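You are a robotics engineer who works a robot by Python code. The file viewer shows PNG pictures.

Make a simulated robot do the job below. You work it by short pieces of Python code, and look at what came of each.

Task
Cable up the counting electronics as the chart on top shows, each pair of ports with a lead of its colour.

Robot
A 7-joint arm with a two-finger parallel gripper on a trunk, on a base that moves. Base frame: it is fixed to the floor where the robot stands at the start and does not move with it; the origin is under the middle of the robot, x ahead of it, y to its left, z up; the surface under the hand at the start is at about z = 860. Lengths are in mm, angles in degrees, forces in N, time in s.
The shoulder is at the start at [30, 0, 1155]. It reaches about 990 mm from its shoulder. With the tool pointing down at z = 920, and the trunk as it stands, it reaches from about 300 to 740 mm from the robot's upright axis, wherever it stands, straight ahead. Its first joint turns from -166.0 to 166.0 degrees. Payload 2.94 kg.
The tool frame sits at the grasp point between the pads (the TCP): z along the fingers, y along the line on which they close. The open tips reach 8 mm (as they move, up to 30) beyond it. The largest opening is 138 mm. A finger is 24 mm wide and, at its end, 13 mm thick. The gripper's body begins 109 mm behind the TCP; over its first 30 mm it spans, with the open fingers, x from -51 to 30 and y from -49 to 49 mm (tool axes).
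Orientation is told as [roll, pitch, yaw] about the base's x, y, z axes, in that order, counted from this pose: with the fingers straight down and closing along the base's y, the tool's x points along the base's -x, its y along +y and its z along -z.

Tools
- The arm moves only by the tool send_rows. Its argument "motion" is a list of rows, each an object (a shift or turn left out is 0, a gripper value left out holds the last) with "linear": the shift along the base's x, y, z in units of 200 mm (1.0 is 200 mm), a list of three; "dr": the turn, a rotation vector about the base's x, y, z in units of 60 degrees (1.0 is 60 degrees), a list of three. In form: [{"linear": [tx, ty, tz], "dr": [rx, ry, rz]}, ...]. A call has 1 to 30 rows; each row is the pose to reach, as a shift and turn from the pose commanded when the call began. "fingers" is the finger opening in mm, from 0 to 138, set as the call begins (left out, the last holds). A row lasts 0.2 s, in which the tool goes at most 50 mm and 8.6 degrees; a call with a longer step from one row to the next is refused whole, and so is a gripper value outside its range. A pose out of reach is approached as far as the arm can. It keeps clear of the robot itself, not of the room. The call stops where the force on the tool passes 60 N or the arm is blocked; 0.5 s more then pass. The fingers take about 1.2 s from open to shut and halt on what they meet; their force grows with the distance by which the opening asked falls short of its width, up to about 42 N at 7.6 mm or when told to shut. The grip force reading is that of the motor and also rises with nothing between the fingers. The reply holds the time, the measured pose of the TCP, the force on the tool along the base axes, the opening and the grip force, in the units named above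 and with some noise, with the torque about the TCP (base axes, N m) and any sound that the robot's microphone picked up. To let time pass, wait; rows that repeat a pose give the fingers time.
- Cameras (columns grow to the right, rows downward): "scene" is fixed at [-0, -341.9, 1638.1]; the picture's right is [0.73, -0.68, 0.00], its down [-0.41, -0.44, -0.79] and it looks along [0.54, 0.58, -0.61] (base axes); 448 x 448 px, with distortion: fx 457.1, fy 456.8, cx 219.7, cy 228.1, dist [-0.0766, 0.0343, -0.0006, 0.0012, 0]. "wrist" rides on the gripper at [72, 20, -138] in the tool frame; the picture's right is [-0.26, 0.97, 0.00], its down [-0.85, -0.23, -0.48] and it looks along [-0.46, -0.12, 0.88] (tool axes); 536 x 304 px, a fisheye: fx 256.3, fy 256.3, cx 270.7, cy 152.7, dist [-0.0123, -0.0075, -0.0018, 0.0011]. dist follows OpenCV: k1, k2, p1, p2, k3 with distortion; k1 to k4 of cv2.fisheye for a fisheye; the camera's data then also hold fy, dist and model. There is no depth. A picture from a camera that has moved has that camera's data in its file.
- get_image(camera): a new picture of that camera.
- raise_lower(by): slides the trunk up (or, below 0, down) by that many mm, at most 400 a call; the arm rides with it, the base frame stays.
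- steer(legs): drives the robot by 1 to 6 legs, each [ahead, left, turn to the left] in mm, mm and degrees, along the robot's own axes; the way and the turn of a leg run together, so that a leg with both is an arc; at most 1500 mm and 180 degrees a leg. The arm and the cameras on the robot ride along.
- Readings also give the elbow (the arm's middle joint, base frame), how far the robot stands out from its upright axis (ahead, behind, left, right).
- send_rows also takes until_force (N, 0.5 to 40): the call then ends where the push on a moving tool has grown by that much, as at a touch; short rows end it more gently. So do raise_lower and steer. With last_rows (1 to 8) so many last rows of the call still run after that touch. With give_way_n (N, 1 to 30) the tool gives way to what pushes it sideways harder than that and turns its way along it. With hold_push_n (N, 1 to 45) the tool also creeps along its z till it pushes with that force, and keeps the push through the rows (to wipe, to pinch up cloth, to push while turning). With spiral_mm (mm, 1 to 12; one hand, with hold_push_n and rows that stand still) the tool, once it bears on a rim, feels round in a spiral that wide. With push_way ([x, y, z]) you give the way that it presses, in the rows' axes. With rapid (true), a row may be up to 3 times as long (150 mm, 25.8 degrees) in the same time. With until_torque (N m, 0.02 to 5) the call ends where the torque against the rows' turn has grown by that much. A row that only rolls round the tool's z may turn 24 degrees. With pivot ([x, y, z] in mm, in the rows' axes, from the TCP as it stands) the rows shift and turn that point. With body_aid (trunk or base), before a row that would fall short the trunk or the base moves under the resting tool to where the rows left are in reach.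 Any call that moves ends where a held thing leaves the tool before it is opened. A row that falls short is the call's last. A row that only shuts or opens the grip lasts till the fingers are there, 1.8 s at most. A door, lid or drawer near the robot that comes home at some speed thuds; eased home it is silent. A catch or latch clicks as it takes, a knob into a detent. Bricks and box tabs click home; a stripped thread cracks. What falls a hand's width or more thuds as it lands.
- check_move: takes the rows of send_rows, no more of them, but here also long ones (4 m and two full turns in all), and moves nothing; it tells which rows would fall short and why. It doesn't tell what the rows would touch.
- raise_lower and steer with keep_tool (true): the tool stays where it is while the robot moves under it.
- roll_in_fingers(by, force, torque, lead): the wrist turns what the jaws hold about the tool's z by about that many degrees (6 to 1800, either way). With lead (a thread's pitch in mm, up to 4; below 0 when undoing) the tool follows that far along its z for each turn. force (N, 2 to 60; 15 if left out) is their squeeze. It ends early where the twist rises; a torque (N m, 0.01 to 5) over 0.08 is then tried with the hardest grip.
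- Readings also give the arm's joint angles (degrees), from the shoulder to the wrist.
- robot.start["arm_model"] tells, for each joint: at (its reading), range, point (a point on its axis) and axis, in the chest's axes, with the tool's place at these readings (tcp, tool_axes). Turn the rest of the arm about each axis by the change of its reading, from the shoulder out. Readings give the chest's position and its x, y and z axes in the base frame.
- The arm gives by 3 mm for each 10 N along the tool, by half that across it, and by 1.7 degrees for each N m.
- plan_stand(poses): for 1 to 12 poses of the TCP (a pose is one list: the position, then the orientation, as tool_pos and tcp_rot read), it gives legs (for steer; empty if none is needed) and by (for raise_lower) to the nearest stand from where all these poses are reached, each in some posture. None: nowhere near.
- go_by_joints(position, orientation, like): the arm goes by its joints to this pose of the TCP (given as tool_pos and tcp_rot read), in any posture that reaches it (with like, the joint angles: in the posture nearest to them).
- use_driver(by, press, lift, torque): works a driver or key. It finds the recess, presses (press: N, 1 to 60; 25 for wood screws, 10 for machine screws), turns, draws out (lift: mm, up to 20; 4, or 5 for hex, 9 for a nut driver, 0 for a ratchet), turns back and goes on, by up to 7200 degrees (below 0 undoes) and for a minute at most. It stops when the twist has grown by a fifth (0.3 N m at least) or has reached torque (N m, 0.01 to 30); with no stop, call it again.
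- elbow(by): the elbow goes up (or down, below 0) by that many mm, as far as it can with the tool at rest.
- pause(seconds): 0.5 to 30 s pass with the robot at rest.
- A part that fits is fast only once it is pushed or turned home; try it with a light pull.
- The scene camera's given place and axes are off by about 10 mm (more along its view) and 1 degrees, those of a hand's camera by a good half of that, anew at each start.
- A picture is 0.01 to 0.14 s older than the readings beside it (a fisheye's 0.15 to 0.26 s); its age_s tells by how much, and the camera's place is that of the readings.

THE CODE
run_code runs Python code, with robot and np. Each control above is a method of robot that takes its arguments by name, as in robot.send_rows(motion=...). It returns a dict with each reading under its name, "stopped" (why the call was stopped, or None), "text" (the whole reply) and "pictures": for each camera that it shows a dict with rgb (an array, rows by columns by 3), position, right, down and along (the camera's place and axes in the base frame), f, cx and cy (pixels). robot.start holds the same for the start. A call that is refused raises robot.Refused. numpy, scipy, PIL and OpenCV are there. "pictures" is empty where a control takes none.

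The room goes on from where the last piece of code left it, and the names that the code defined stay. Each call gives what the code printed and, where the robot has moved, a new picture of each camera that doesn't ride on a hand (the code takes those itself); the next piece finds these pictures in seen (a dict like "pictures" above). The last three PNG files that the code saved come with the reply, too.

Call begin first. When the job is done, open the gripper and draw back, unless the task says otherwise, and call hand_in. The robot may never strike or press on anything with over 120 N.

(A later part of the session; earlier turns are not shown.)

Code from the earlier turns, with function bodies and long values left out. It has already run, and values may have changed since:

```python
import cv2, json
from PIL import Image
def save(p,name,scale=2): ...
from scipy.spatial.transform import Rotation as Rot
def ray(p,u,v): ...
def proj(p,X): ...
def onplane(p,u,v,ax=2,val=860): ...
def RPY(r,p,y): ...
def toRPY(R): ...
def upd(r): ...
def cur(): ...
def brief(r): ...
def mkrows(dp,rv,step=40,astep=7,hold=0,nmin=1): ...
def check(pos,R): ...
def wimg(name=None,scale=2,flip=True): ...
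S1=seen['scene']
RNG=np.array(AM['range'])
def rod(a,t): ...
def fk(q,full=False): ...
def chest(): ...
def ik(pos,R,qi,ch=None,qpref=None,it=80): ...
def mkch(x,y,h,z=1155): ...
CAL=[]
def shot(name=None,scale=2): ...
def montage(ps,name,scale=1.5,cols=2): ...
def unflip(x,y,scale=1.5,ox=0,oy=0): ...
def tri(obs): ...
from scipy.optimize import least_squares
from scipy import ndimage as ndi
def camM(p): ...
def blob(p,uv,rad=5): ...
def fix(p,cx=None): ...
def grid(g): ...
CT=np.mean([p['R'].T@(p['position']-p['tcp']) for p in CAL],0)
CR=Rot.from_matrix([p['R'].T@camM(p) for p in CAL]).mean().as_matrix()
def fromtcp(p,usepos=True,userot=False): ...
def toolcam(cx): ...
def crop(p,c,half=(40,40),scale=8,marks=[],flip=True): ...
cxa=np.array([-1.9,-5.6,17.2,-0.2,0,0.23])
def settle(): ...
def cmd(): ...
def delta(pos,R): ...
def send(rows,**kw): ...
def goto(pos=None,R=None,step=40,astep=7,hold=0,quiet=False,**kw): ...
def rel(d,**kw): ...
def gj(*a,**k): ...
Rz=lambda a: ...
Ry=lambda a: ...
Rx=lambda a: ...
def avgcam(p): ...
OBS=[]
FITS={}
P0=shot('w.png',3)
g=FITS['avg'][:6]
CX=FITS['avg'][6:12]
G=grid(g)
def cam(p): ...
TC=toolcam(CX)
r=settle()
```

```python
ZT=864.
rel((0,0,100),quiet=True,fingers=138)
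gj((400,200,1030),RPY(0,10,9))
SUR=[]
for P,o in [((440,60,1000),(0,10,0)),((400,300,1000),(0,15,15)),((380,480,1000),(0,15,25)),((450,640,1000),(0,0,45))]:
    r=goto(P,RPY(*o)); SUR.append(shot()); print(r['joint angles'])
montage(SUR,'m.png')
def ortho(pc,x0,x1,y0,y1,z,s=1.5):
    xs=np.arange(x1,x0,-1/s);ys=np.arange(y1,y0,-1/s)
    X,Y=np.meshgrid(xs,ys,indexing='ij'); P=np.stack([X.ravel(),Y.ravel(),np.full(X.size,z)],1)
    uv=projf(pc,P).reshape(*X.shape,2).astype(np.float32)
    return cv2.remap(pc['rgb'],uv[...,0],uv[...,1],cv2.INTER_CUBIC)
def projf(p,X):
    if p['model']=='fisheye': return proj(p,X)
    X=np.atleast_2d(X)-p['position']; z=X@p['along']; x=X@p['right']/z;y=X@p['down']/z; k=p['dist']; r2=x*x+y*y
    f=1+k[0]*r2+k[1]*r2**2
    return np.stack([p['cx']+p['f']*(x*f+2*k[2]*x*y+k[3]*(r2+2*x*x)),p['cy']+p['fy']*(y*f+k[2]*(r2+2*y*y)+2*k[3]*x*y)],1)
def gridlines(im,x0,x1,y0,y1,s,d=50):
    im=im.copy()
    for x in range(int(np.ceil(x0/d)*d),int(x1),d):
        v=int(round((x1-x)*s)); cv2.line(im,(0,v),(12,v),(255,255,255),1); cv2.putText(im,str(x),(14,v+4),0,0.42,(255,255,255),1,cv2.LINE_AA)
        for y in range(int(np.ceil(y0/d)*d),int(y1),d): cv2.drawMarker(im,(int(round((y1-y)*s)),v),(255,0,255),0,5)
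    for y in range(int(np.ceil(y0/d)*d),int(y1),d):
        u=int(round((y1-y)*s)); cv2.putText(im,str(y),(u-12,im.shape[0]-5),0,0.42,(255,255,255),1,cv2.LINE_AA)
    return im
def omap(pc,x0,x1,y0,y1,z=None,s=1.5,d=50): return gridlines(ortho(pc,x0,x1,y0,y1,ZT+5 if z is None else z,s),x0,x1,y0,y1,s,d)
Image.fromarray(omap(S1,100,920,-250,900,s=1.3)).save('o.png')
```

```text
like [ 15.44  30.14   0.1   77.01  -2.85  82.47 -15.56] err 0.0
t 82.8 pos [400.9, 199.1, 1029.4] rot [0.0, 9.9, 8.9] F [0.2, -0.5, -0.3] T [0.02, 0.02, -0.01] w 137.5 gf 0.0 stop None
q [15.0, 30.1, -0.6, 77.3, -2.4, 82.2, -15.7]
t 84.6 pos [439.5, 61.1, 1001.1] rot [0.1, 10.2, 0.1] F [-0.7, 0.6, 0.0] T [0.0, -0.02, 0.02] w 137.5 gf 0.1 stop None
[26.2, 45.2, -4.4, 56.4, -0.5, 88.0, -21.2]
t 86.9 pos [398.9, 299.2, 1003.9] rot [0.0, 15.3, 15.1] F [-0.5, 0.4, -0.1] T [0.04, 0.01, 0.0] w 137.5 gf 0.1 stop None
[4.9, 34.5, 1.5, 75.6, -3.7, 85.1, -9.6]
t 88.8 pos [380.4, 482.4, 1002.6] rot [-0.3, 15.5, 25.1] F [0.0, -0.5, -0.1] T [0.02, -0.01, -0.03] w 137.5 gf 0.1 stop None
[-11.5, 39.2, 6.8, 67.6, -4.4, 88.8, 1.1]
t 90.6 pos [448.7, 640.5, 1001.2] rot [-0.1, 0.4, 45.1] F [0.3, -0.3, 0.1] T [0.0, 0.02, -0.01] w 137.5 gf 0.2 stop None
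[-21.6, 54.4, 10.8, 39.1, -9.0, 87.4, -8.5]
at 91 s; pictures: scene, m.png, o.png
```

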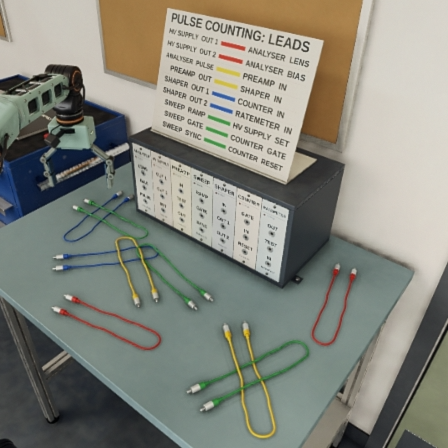

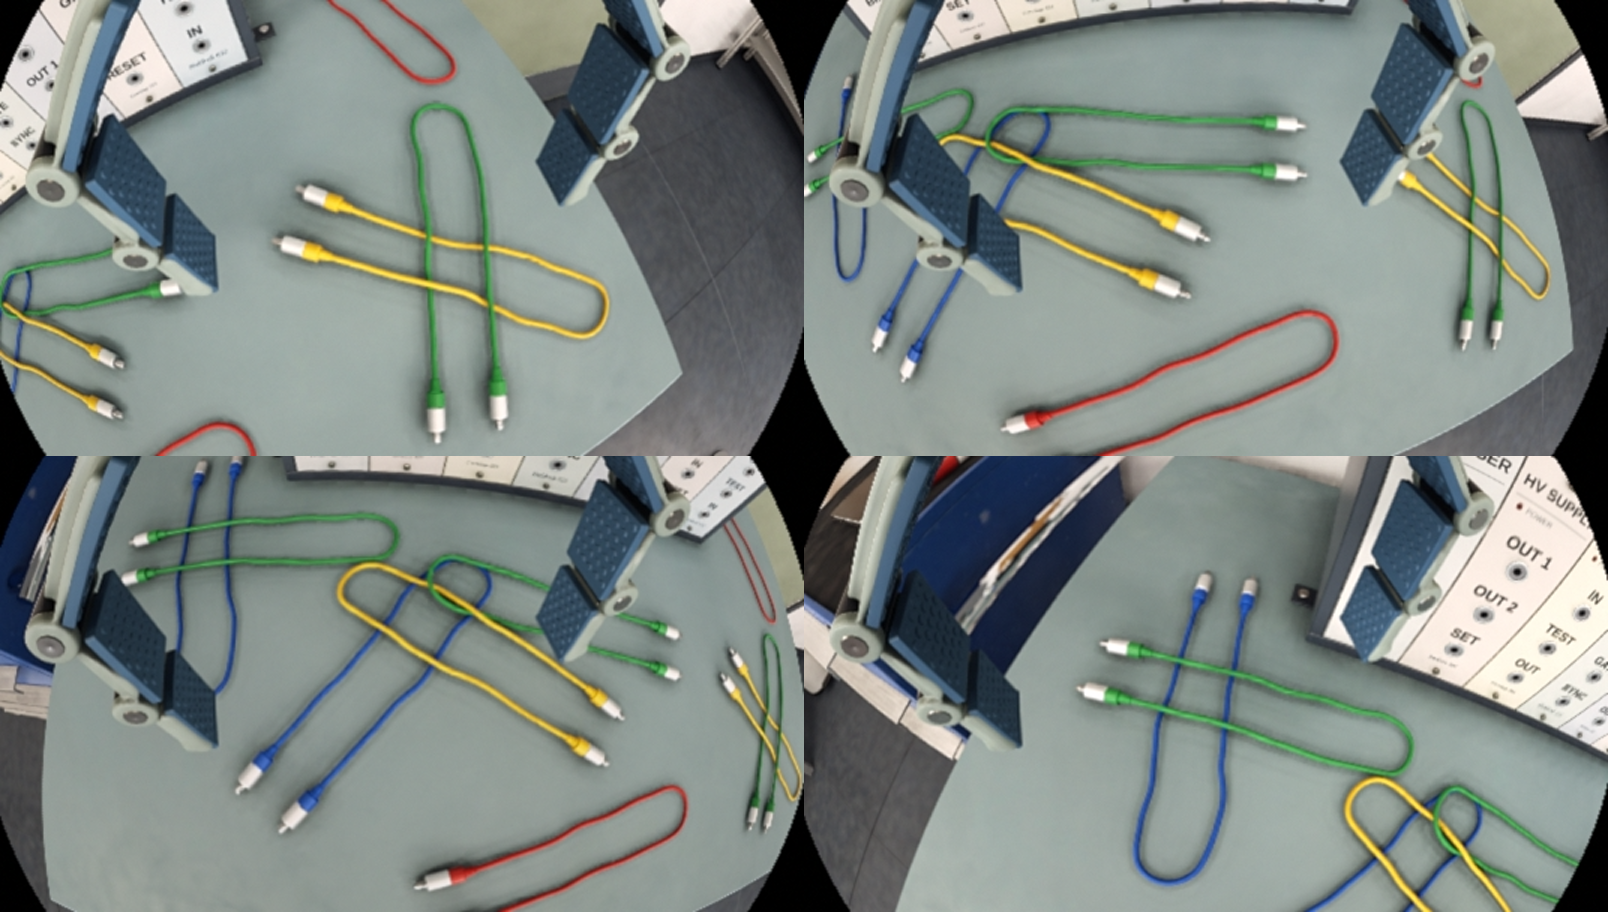

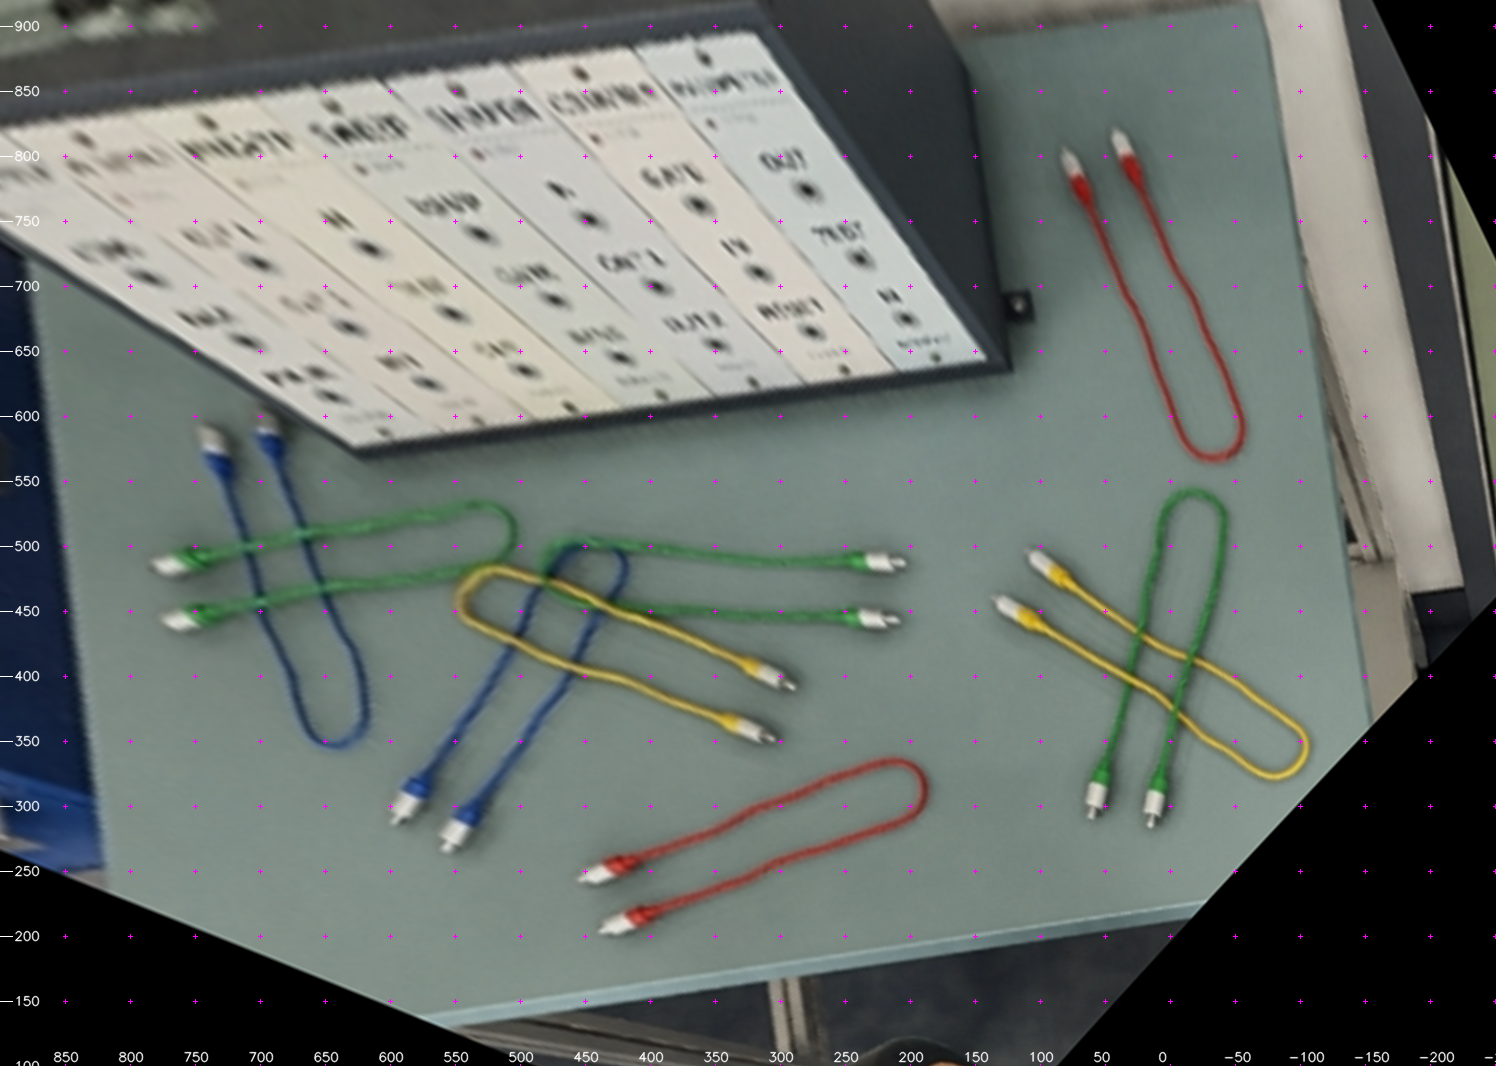

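```python
ims=[omap(cam(p),340,430,270,370,ZT+7,8,10) for p in (SUR[1],P0)]
Image.fromarray(np.hstack(ims)).save('o.png')
# scene camera refinement with ports
ob=[]
gs=S1['rgb'].astype(float).mean(2)
pix=[[(430,520),(433,563),(436,604)],[(485,546),(487,589),(490,631)],[(543,573),(544,617),(545,660)],[(605,602),(605,647),(605,690)],[(671,633),(669,678),(668,722)],[(740,666),(737,712),(734,755)],[(815,700),(810,747),(804,791)]]
for i in range(7):
    for j in range(3): ob.append((G[i,j],(np.array(pix[i][j])+0.5)/3-0.5))
for (u,v),k,(a,b,ox,oy) in [((588,1165),0,(435,407,0,0)),((626,1218),0,(500,405,0,0)),((680,987),0,(292,246,0,0)),((737,978),0,(315,195,0,0)),((178,771),2,(254,772,0,456)),((178,804),2,(295,812,0,456)),((207,893),2,(438,880,0,456)),((228,623),3,(1094,692,804,456)),((260,604),3,(1118,648,804,456)),((575,912),1,(1286,172,804,0))]:
    ob.append((onplane(cam(SUR[k]),*unflip(a,b,1.5,ox,oy),2,ZT+7),(np.array([u,v])+0.5)/3-0.5))
s=least_squares(lambda x:np.r_[np.concatenate([projf(fix(S1,x),X)[0]-uv for X,uv in ob])/0.4,x[:3]/15,x[3:]/1],np.zeros(6))
SX=s.x; print(SX,s.fun[:-6].reshape(-1,2).T*0.4)
def scene():
    return fix(robot.get_image(camera='scene')['pictures']['scene'],SX)
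```

```text
[22.72 -0.77 30.11  0.3  -0.19 -1.15] [[-0.78 -0.35  0.04 -0.71 -0.3  -0.27 -0.49 -0.16  0.14 -0.37 -0.18  0.01
  -0.25  0.07  0.08  0.31  0.35  0.44  0.4   0.41  0.84  1.9  -0.88 -1.18
  -0.52  1.48  0.24 -0.12 -0.41  0.42 -0.34]
 [-0.21 -0.06  0.15 -0.32  0.06  0.14 -0.23  0.05 -0.01 -0.23 -0.06  0.08
  -0.27  0.12  0.1  -0.3  -0.04  0.43  0.06  0.17  0.45 -1.76  0.49  0.11
   1.24  0.08 -0.29 -0.27  0.03  0.12  0.32]]
at 91 s; pictures: o.png
```

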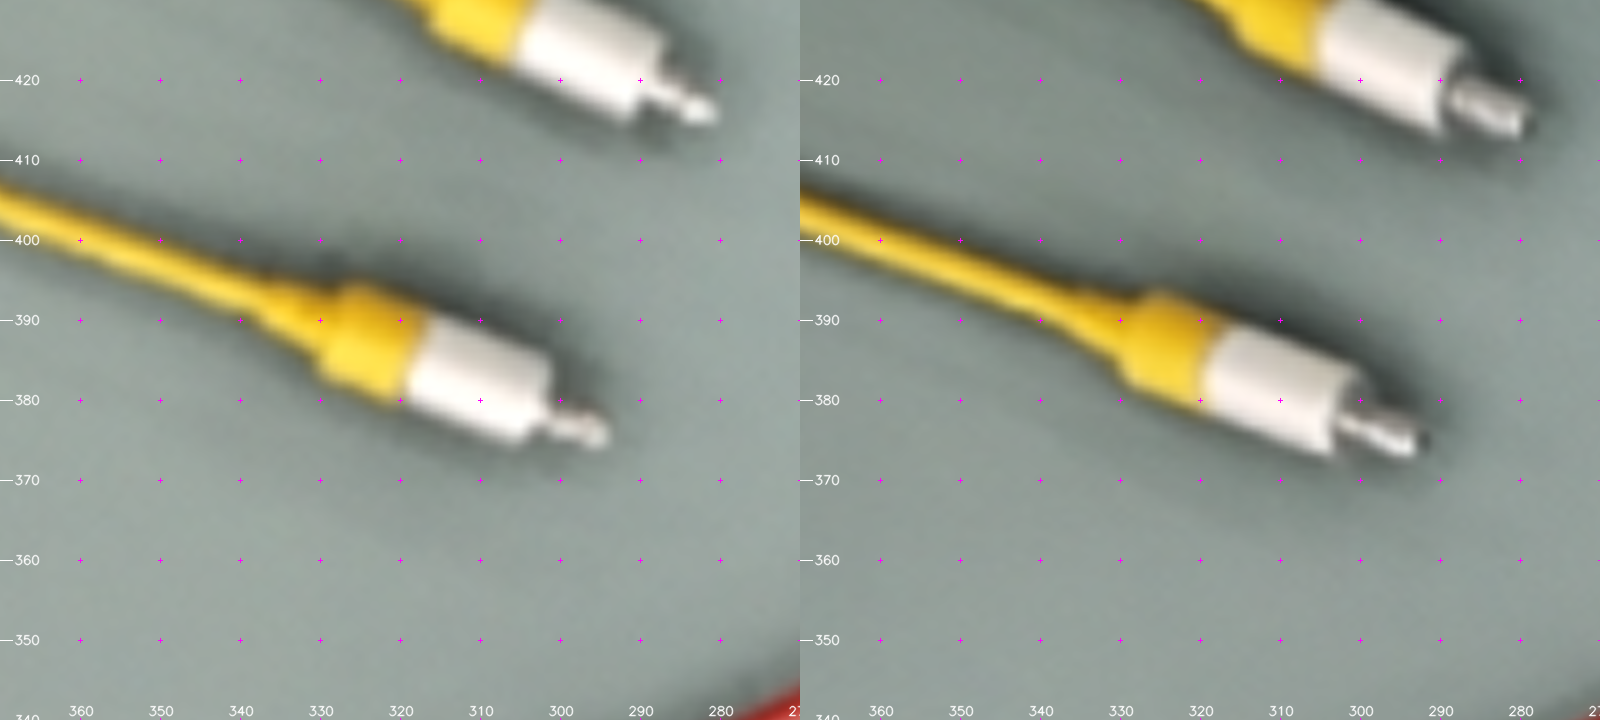

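```python
from scipy.optimize import minimize
PR=6.0
def feat(p,col):
    im=p['rgb'].astype(np.float32); R_,G_,B_=im[...,0],im[...,1],im[...,2]; S=im.max(2)+15
    if col=='g': c=(G_-np.maximum(R_,B_)-8)/S/0.28
    if col=='r': c=(R_-np.maximum(G_,B_)-15)/S/0.45
    if col=='b': c=(B_-np.maximum(R_,G_)-5)/S/0.28
    if col=='y': c=(np.minimum(R_,G_)-B_-15)/S/0.42
    c=np.clip(c,0,1); sat=(im.max(2)-im.min(2))/S
    m=np.clip(((R_-G_)/S+0.075)/0.075,0,1)*np.clip((0.35-sat)/0.15,0,1)*np.clip((im.mean(2)-70)/60,0,1)
    return c,m
def samp(im,uv): return ndi.map_coordinates(im,[uv[:,1],uv[:,0]],order=1,mode='nearest')
def plugpts(pc,B,a):
    # B: boundary sleeve/metal on the axis, a: unit axis toward the pin
    v=pc['position']-B; v/=np.linalg.norm(v); s=np.cross(a,v); s/=np.linalg.norm(s); n=np.cross(s,a)
    def cyl(ts,r,fs): return np.array([B+a*t+r*(f*s+np.sqrt(max(0,1-f*f))*n) for t in ts for f in fs])
    fs=np.linspace(-.85,.85,5)
    return dict(sl=cyl(np.linspace(-9,-.7,6),PR,fs),me=cyl(np.linspace(.7,15,8),PR,fs),bo=cyl(np.linspace(-19,-12,4),3,[-.6,0,.6]),
      out=np.array([B+a*t+s*k*(PR+1.3) for t in np.linspace(-9,15,10) for k in(-1,1)]),pin=cyl([19,22],2,[0]),
      edge=np.vstack([cyl([-10,0,16],PR,[-1,-.6,0,.6,1]),[B+a*26]]))
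def fitplug(p,col,xy,yaw=None,rng=14,z=None,pit=0):
    pc=cam(p); c,m=feat(p,col); z=ZT+PR if z is None else z
    def ax(y): return np.array([np.cos(np.radians(y))*np.cos(np.radians(pit)),np.sin(np.radians(y))*np.cos(np.radians(pit)),np.sin(np.radians(pit))])
    def score(P,offs):
        o={k:proj(pc,(P[k][None]+offs[:,None]).reshape(-1,3)) for k in('sl','me','bo','out')}
        f=lambda im,k: samp(im,o[k]).reshape(len(offs),-1).mean(1)
        return f(c,'sl')-f(m,'sl')*.5+f(m,'me')-f(c,'me')+.4*f(c,'bo')-.8*(f(c,'out')+f(m,'out'))
    d=np.arange(-rng,rng+.1,2.); offs=np.array([[i,j,0] for i in d for j in d]); B0=np.r_[xy[0],xy[1],z]; best=(-9,)
    for y in (np.arange(0,360,12) if yaw is None else yaw+np.arange(-30,31,10)):
        sc=score(plugpts(pc,B0,ax(y)),offs); k=sc.argmax()
        if sc[k]>best[0]: best=(sc[k],B0+offs[k],y)
    f=lambda x:-score(plugpts(pc,np.r_[x[:2],z],ax(x[2])),np.zeros((1,3)))[0]
    x0=np.r_[best[1][:2],best[2]]
    s=minimize(f,x0,method='Nelder-Mead',options=dict(initial_simplex=[x0,x0+[1.5,0,0],x0+[0,1.5,0],x0+[0,0,5]],xatol=.05,fatol=1e-4))
    return dict(B=np.r_[s.x[:2],z],yaw=(s.x[2]+180)%360-180,a=ax(s.x[2]),score=-s.fun,col=col)
def showplug(p,pl,half=(40,40),scale=8):
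    pc=cam(p); P=plugpts(pc,pl['B'],pl['a'])
    return crop(p,proj(pc,pl['B'])[0],half,scale,[(proj(pc,P['edge']),(255,0,255))])
ims=[]
for p,col,xy in [(SUR[1],'y',(385,318)),(P0,'y',(385,318)),(SUR[2],'y',(385,318)),(SUR[1],'g',(505,225)),(SUR[0],'g',(335,50)),(P0,'g',(335,50)),(SUR[2],'b',(330,580)),(SUR[2],'r',(275,425))]:
    pl=fitplug(p,col,xy,rng=20); print(pl); ims.append(showplug(p,pl,(33,33),6))
Image.fromarray(np.vstack([np.hstack(ims[:4]),np.hstack(ims[4:])])).save('a.png')
```

```text
{'B': array([385.18, 317.69, 870.  ]), 'yaw': np.float64(-112.34329527092814), 'a': array([-0.38, -0.92,  0.  ]), 'score': np.float64(2.0154075622558594), 'col': 'y'}
{'B': array([383.53, 316.35, 870.  ]), 'yaw': np.float64(-111.03599354275394), 'a': array([-0.36, -0.93,  0.  ]), 'score': np.float64(2.086463212966919), 'col': 'y'}
{'B': array([384.01, 318.7 , 870.  ]), 'yaw': np.float64(-110.02288042735393), 'a': array([-0.34, -0.94,  0.  ]), 'score': np.float64(1.9217392206192017), 'col': 'y'}
{'B': array([513.77, 225.73, 870.  ]), 'yaw': np.float64(-89.9755040667493), 'a': array([ 0., -1.,  0.]), 'score': np.float64(1.9733436107635498), 'col': 'g'}
{'B': array([344.19,  49.4 , 870.  ]), 'yaw': np.float64(167.86442338681104), 'a': array([-0.98,  0.21,  0.  ]), 'score': np.float64(2.1042346954345703), 'col': 'g'}
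{'B': array([342.88,  51.34, 870.  ]), 'yaw': np.float64(167.52210495353074), 'a': array([-0.98,  0.22,  0.  ]), 'score': np.float64(2.131124496459961), 'col': 'g'}
{'B': array([329.36, 560.29, 870.  ]), 'yaw': np.float64(150.09733839375002), 'a': array([-0.87,  0.5 ,  0.  ]), 'score': np.float64(2.1053719520568848), 'col': 'b'}
{'B': array([276.11, 412.99, 870.  ]), 'yaw': np.float64(114.96566763997993), 'a': array([-0.42,  0.91,  0.  ]), 'score': np.float64(1.920282244682312), 'col': 'r'}
at 91 s; pictures: a.png
```

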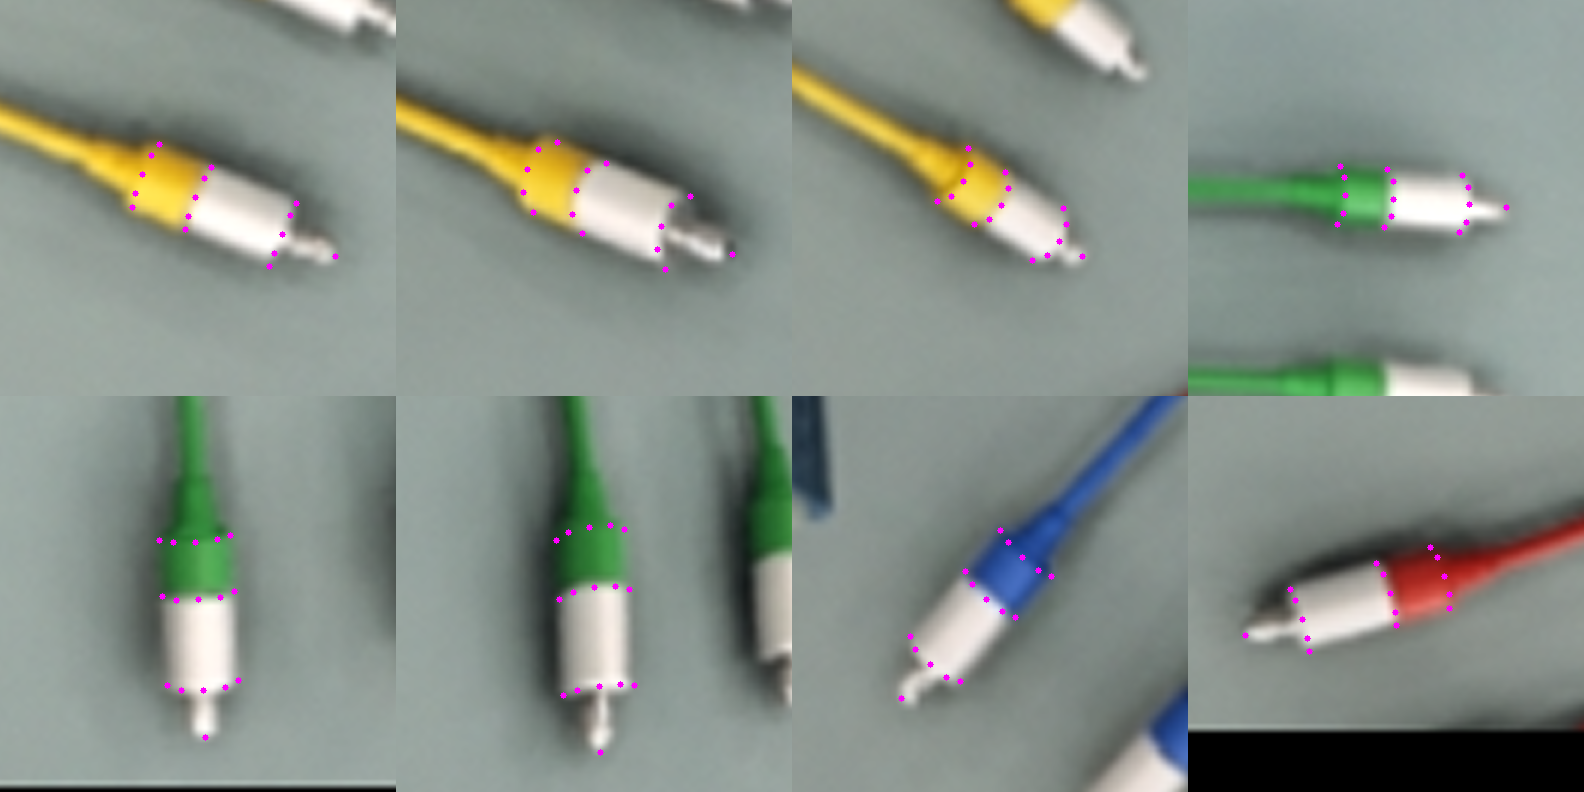

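```python
TH=40.; LT=22.5
def grasp_pose(pl,th=None,back=5.0,dz=0):
    th=TH if th is None else th
    R=RPY(0,-th,pl['yaw']); c=pl['B']-pl['a']*back; c=np.r_[c[:2],ZT+dz]
    return c-R@np.array([12,0,LT]),R
def bestq(pos,R,ch=None,show=False):
    c,C=ch or chest(); d=C.T@(np.array(pos)-R[:,2]*272-c); az=np.degrees(np.arctan2(d[1],d[0])); out=[]
    for q7 in (0,-120,120):
      for q5 in (-50,50):
        q,err,el=ik(pos,R,[-az,30,0,90,q5,60,q7],ch,it=60)
        sc=err*10+np.sum(((q-RNG.mean(1))/(RNG[:,1]-RNG[:,0])*2)**4)+abs(q[2])/200
        out.append((sc,q,err,el))
    out.sort(key=lambda t:t[0])
    if show:
        for o in out[:4]: print(round(o[0],2),o[1].round(0),round(o[2],1),o[3].round(0))
    return out[0]
pl=fitplug(SUR[1],'y',(385,318))
P,R=grasp_pose(pl); print(P); bestq(P,R,show=True)
goto((400,450,1020),RPY(0,-10,0),fingers=60)
goto(P+[0,0,75],RPY(0,-10,-60))
r=goto(P+[0,0,60],R); print(r['joint angles'])
p=shot('w.png',2); pl2=fitplug(p,'y',pl['B'],pl['yaw'],6); print(pl,pl2)
Image.fromarray(showplug(p,pl2)).save('a.png')
```

```text
[389.09 327.19 888.95]
0.75 [-41.  61. -50.  77.   9.  79. 118.] 0.0 [ 130.  505. 1230.]
0.76 [-42.  62. -53.  77.  12.  80. 116.] 0.0 [ 128.  511. 1224.]
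0.77 [-43.  63. -55.  77.  13.  80. 115.] 0.0 [ 127.  515. 1219.]
0.8 [-44.  65. -58.  77.  17.  81. 113.] 0.0 [ 124.  523. 1209.]
t 93.0 pos [400.4, 451.0, 1023.5] rot [0.3, -10.1, -0.4] F [0.7, -0.1, 0.2] T [-0.04, -0.02, -0.01] w 60.5 gf 0.0 stop None
t 95.2 pos [387.8, 328.2, 962.9] rot [0.0, -10.0, -60.2] F [-0.3, -0.2, 0.4] T [0.0, -0.03, 0.01] w 60.5 gf 0.0 stop None
t 97.5 pos [388.1, 327.0, 949.4] rot [-0.4, -40.0, -112.2] F [-0.6, -0.1, -0.1] T [0.0, 0.02, -0.02] w 60.5 gf 0.4 stop None
[-29.2, 48.1, -28.0, 75.2, -10.9, 85.6, 128.8]
{'B': array([385.18, 317.69, 870.  ]), 'yaw': np.float64(-112.34329527092814), 'a': array([-0.38, -0.92,  0.  ]), 'score': np.float64(2.0154075622558594), 'col': 'y'} {'B': array([386.62, 321.98, 870.  ]), 'yaw': np.float64(-111.31811891460433), 'a': array([-0.36, -0.93,  0.  ]), 'score': np.float64(1.8806060552597046), 'col': 'y'}
at 98 s; pictures: scene, w.png, a.png
```

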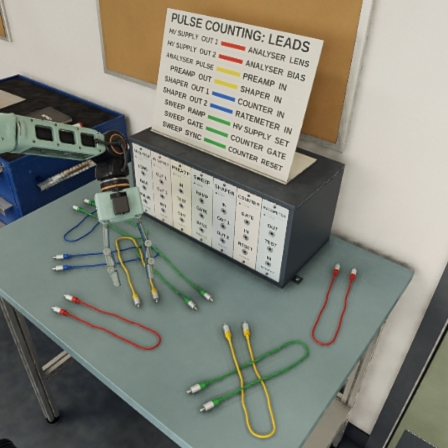

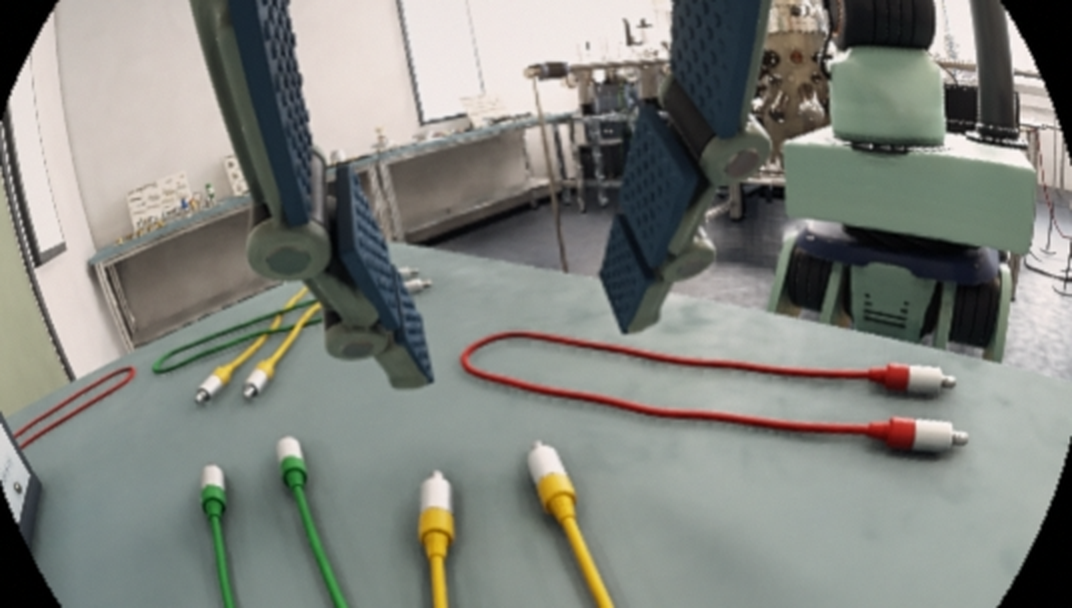

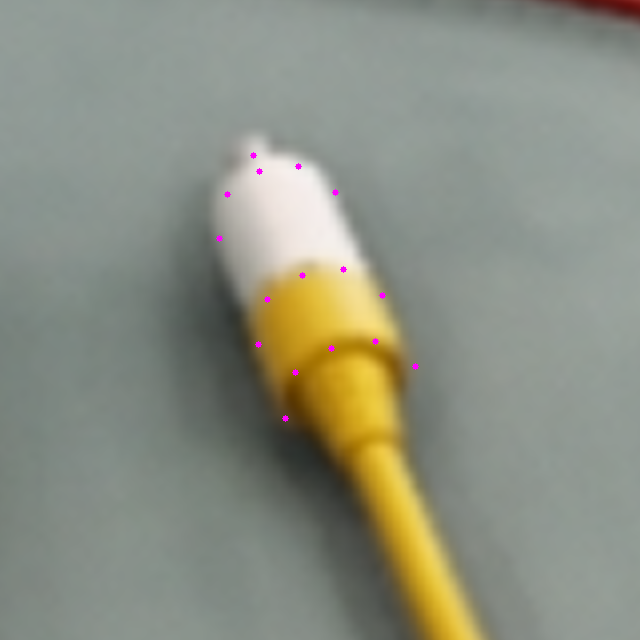

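```python
goto(P+[0,0,10],R,fingers=28,hold=3)
pa=shot()
r=rel((0,0,-16),step=1.5,until_force=3)
pb=shot()
r=send([{'linear':[0,0,0]}],fingers=0); brief(r); print(r['text'][-200:])
pc_=shot()
rel((0,0,25),hold=2)
pd=shot()
Image.fromarray(np.hstack([crop(q,(270,135),(50,70),4) for q in (pa,pb,pc_,pd)])).save('a.png')
print(pa['tcp'],pb['tcp'],pc_['tcp'],pd['tcp'])
```

```text
t 99.0 pos [386.6, 330.7, 899.8] rot [0.1, -39.9, -112.3] F [-0.1, 0.0, 0.0] T [-0.02, 0.0, -0.05] w 28.2 gf 0.3 stop None
t 101.7 pos [388.1, 326.7, 890.1] rot [0.1, -39.9, -112.3] F [0.4, 0.3, 0.0] T [0.0, 0.04, 0.0] w 28.0 gf 0.1 stop stopped in row 8: the force on the tool changed by as much as was asked; the commanded pose now lies on the row's line, as far along as the tool got
t 103.5 pos [388.0, 326.7, 890.1] rot [0.1, -39.9, -112.3] F [-0.1, -0.7, -0.1] T [-0.02, 0.0, 0.0] w 11.9 gf 42.1 stop None

robot x, y, heading: [-132.2, 270.8, 8.0]
stands out: [665.0, 283.0, 283.0, 283.0]
chest position: [-133.6, 272.3, 1075.2]
chest axes: [[0.9898, 0.1423, 0.0], [-0.1423, 0.9898, 0.0], [0.0, 0.0, 1.0]]
t 104.8 pos [387.4, 329.1, 915.7] rot [0.0, -39.9, -112.3] F [0.7, 0.2, -0.8] T [-0.02, 0.02, -0.01] w 11.9 gf 41.8 stop None
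[386.6 330.6 900. ] [388.1 326.7 890.1] [388.  326.6 890.1] [387.5 328.9 915.8]
at 106 s; pictures: scene, a.png
```

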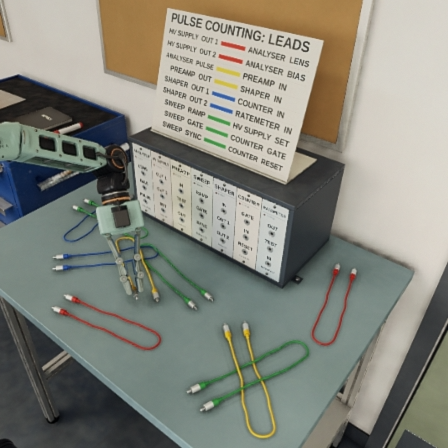

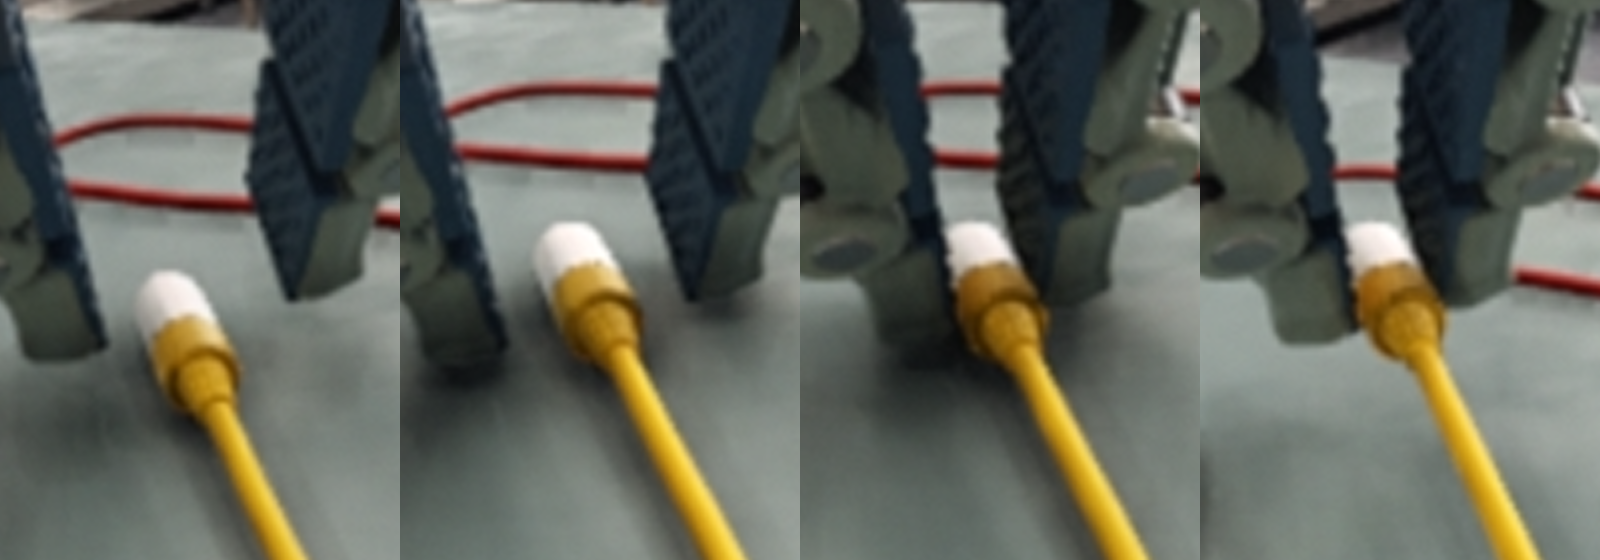

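```python
def inhand_model(th=None,back=5,h=6):
    th=TH if th is None else th; R=RPY(0,-th,0)
    a=R.T@np.array([1,0,0.]); up=R.T@np.array([0,0,1.])
    return np.array([12,0,LT])+a*back+up*h,a,up
B,a,up=inhand_model()
tips=np.array([[sx*12,sy*6,LT] for sx in(-1,1) for sy in(-1,1)])
im1=crop(pd,(268,130),(35,45),10,[(proj(TC,plugpts(TC,B,a)['edge']),(255,0,255)),(proj(TC,tips),(0,255,255))])
tips=np.array([[sx*12,sy*14,LT] for sx in(-1,1) for sy in(-1,1)])
im2=crop(pb,(268,130),(35,45),10,[(proj(TC,plugpts(TC,B,a)['edge']),(255,0,255)),(proj(TC,tips),(0,255,255))])
Image.fromarray(np.hstack([im1,im2])).save('a.png')
print(B,a,TC['position'])
for q in (pa,pb): print(cam(q)['position'],q['position'], fitplug(q,'y',pl['B'],pl['yaw'],6))
```

```text
[ 4.31  0.   21.12] [-0.77  0.    0.64] [  69.22   15.27 -121.15]
[450.39 445.11 948.38] [458.8 455.7 960.6] {'B': array([387.36, 325.24, 870.  ]), 'yaw': np.float64(-112.20964245767759), 'a': array([-0.38, -0.93,  0.  ]), 'score': np.float64(1.8011969327926636), 'col': 'y'}
[452.13 441.36 939.48] [460.8 452.1 952.7] {'B': array([387.69, 322.26, 870.  ]), 'yaw': np.float64(-113.14425735734446), 'a': array([-0.39, -0.92,  0.  ]), 'score': np.float64(1.779900312423706), 'col': 'y'}
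at 106 s; pictures: a.png
```

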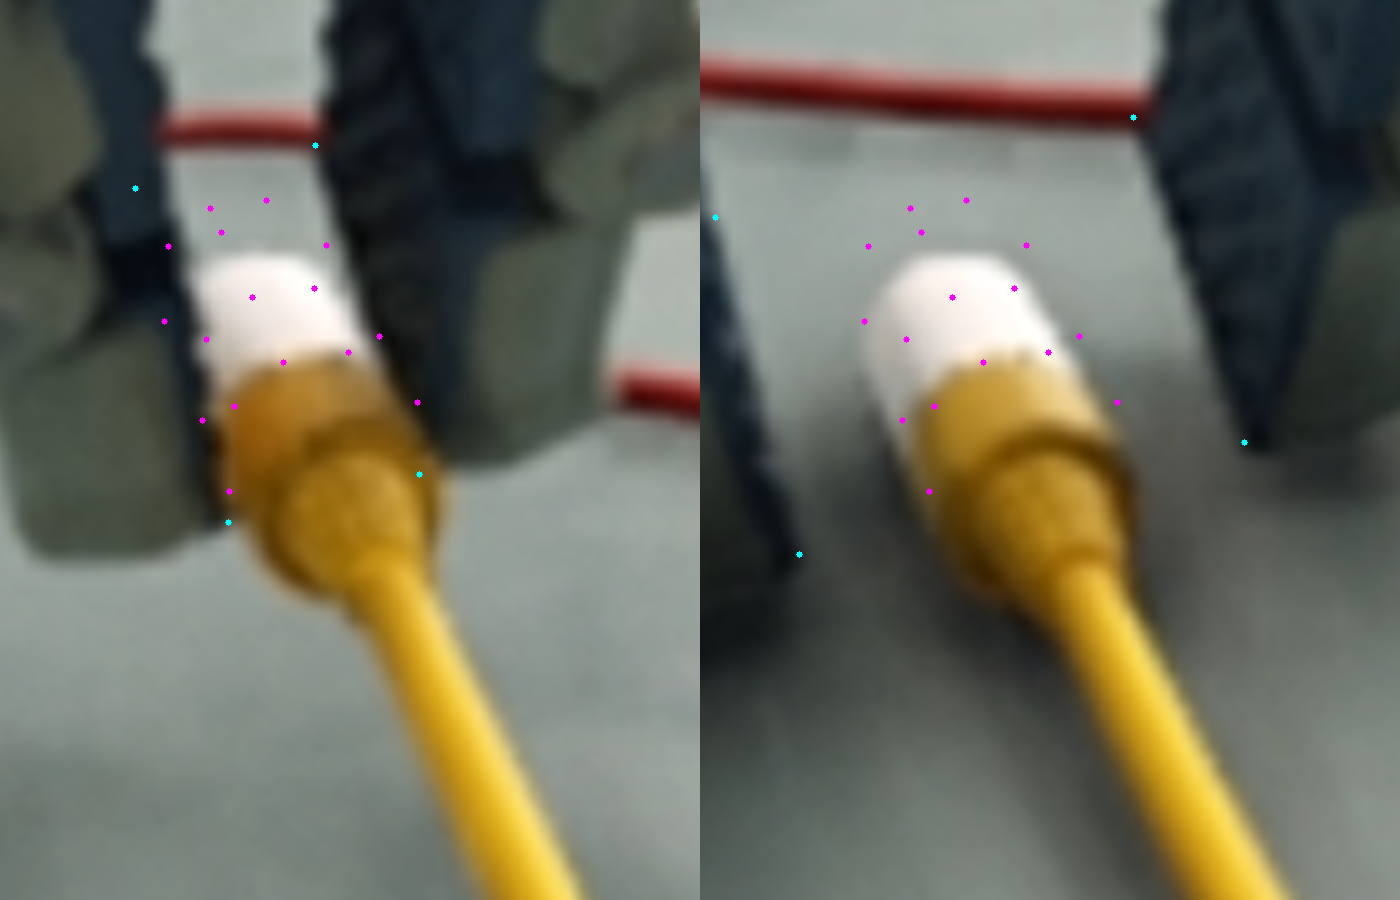

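```python
rel((0,0,15),quiet=True)
goto((300,120,930),RPY(0,-TH,-100),step=20,hold=2)
pe=shot()
def smap(name='o.png',x0=100,x1=750,y0=-150,y1=850,s=1.4):
    sc=scene(); Image.fromarray(omap(sc,x0,x1,y0,y1,s=s)).save(name); return sc
smap()
Image.fromarray(np.hstack([crop(q,(270,135),(50,70),4) for q in (pd,pe)])).save('a.png')
```

```text
t 109.7 pos [300.9, 118.5, 930.3] rot [0.0, -40.0, -100.2] F [-0.6, 0.3, 0.4] T [0.0, 0.01, 0.0] w 11.9 gf 41.9 stop None
at 110 s; pictures: scene, o.png, a.png
```

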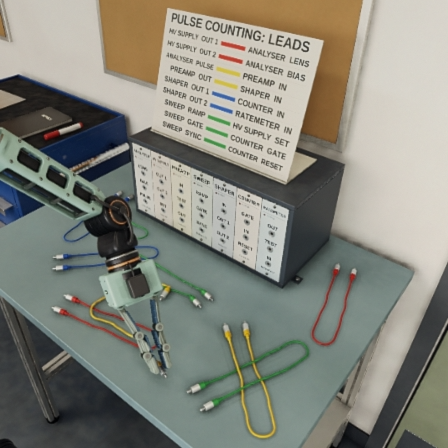

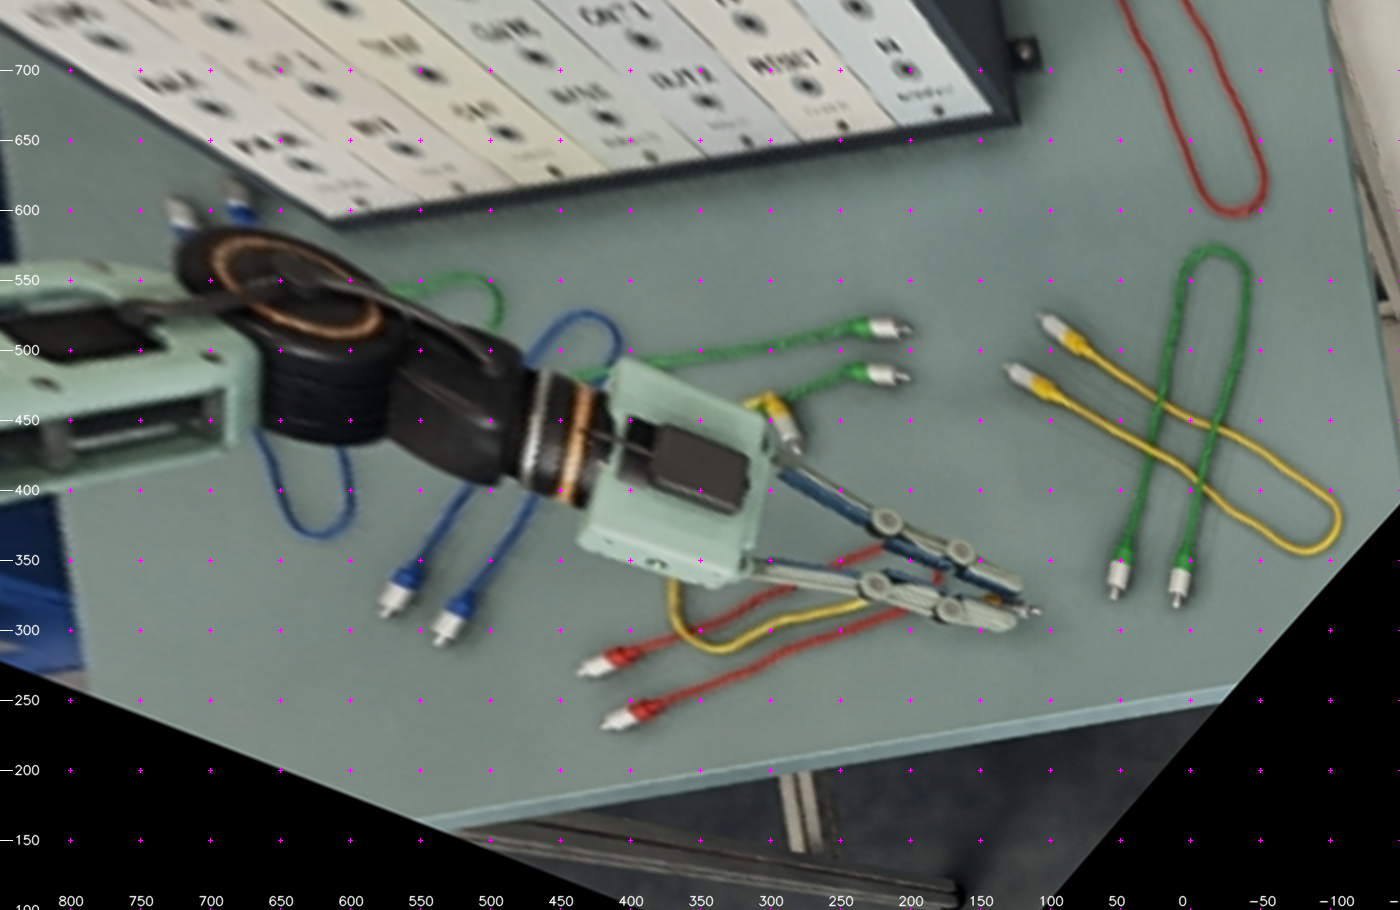

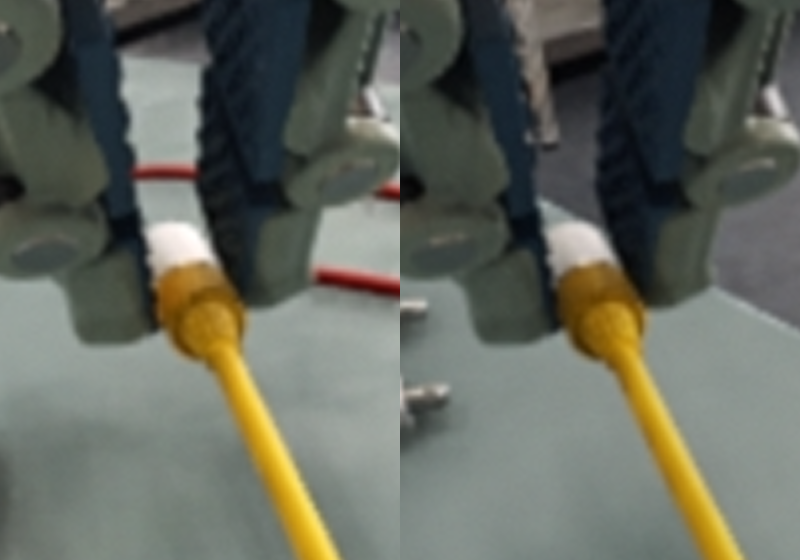

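```python
goto((290,120,894),None,hold=2)
for i in range(10):
    rel((0,0,-1),quiet=True); r=settle(); print(cmd()[0][2],r['tool_pos'],r['mean force'])
    if r['mean force'][2]>6: break
pf=shot()
rel((0,0,1.5),quiet=True,hold=1)
send([{'linear':[0,0,0]}],fingers=28)
pg=shot()
rel((0,0,60),quiet=True)
goto((380,330,1000),RPY(0,15,0),fingers=138)
p=shot('w.png',3)
Image.fromarray(np.hstack([crop(q,(270,135),(50,70),4) for q in (pf,pg)])).save('a.png')
```

```text
t 111.1 pos [294.1, 120.9, 894.1] rot [0.0, -39.8, -100.2] F [-0.1, -0.3, -1.5] T [-0.02, -0.02, -0.04] w 11.9 gf 41.4 stop None
893.0 [293.3, 119.4, 892.7] [0.21, 0.0, -0.33]
892.0 [292.1, 120.0, 892.5] [0.3, 0.02, -0.15]
891.0 [291.7, 120.8, 889.2] [-0.04, 0.06, -0.01]
890.0 [290.5, 121.1, 890.8] [1.23, -0.26, 3.24]
889.0 [290.5, 121.1, 890.7] [0.25, -0.01, 5.51]
888.0 [290.5, 121.2, 890.7] [0.07, -0.12, 8.18]
t 124.1 pos [380.9, 330.7, 1002.7] rot [-0.3, 14.9, -0.1] F [0.1, -0.4, 0.0] T [0.0, 0.01, 0.03] w 137.5 gf 0.1 stop None
at 125 s; pictures: scene, w.png, a.png
```

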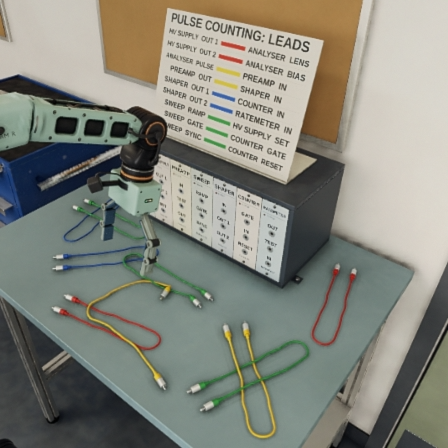

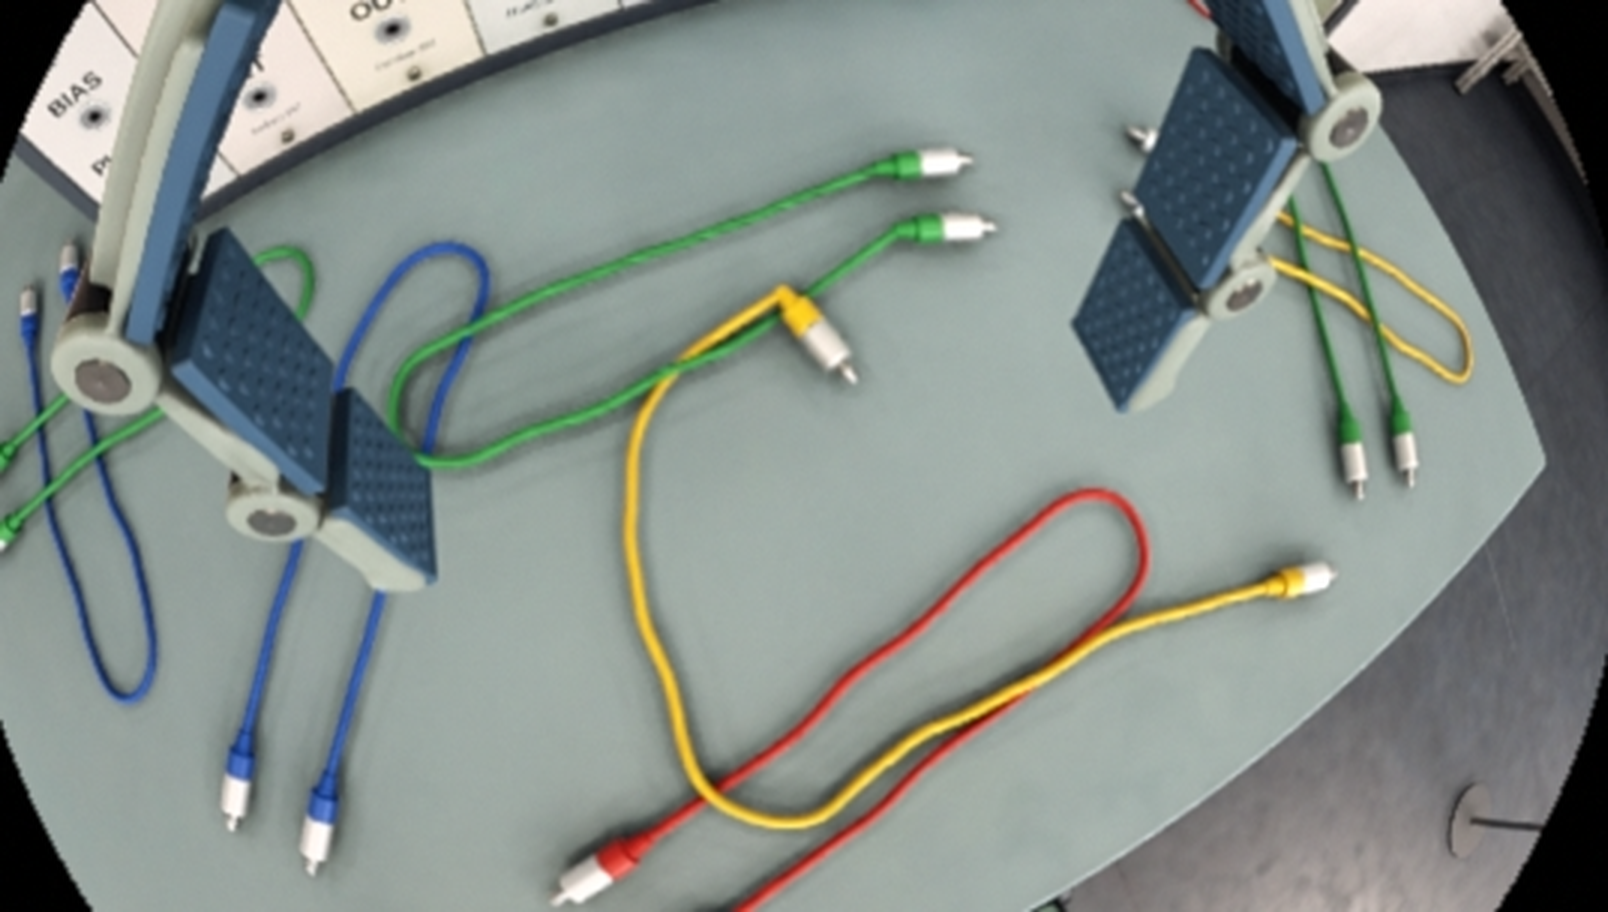

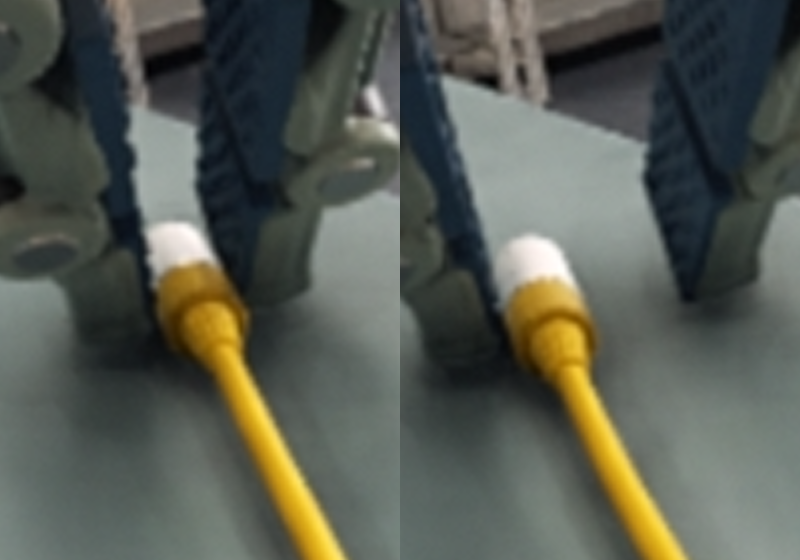

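```python
goto((440,310,925),RPY(0,15,0))
p=shot(); 
pc=cam(p)
Image.fromarray(np.hstack([crop(p,proj(pc,[445,315,866])[0],(80,55),7),cv2.resize(crop(P0,unflip(180,420,3),(40,55),7),None,fx=1,fy=1)])).save('a.png')
Image.fromarray(omap(pc,330,560,180,500,ZT+2,4,20)).save('o.png')
```

```text
t 125.7 pos [438.9, 309.9, 922.4] rot [-0.1, 15.1, -0.2] F [-0.6, -0.6, -0.4] T [0.0, -0.04, 0.01] w 137.5 gf 0.1 stop None
at 126 s; pictures: scene, a.png, o.png
```

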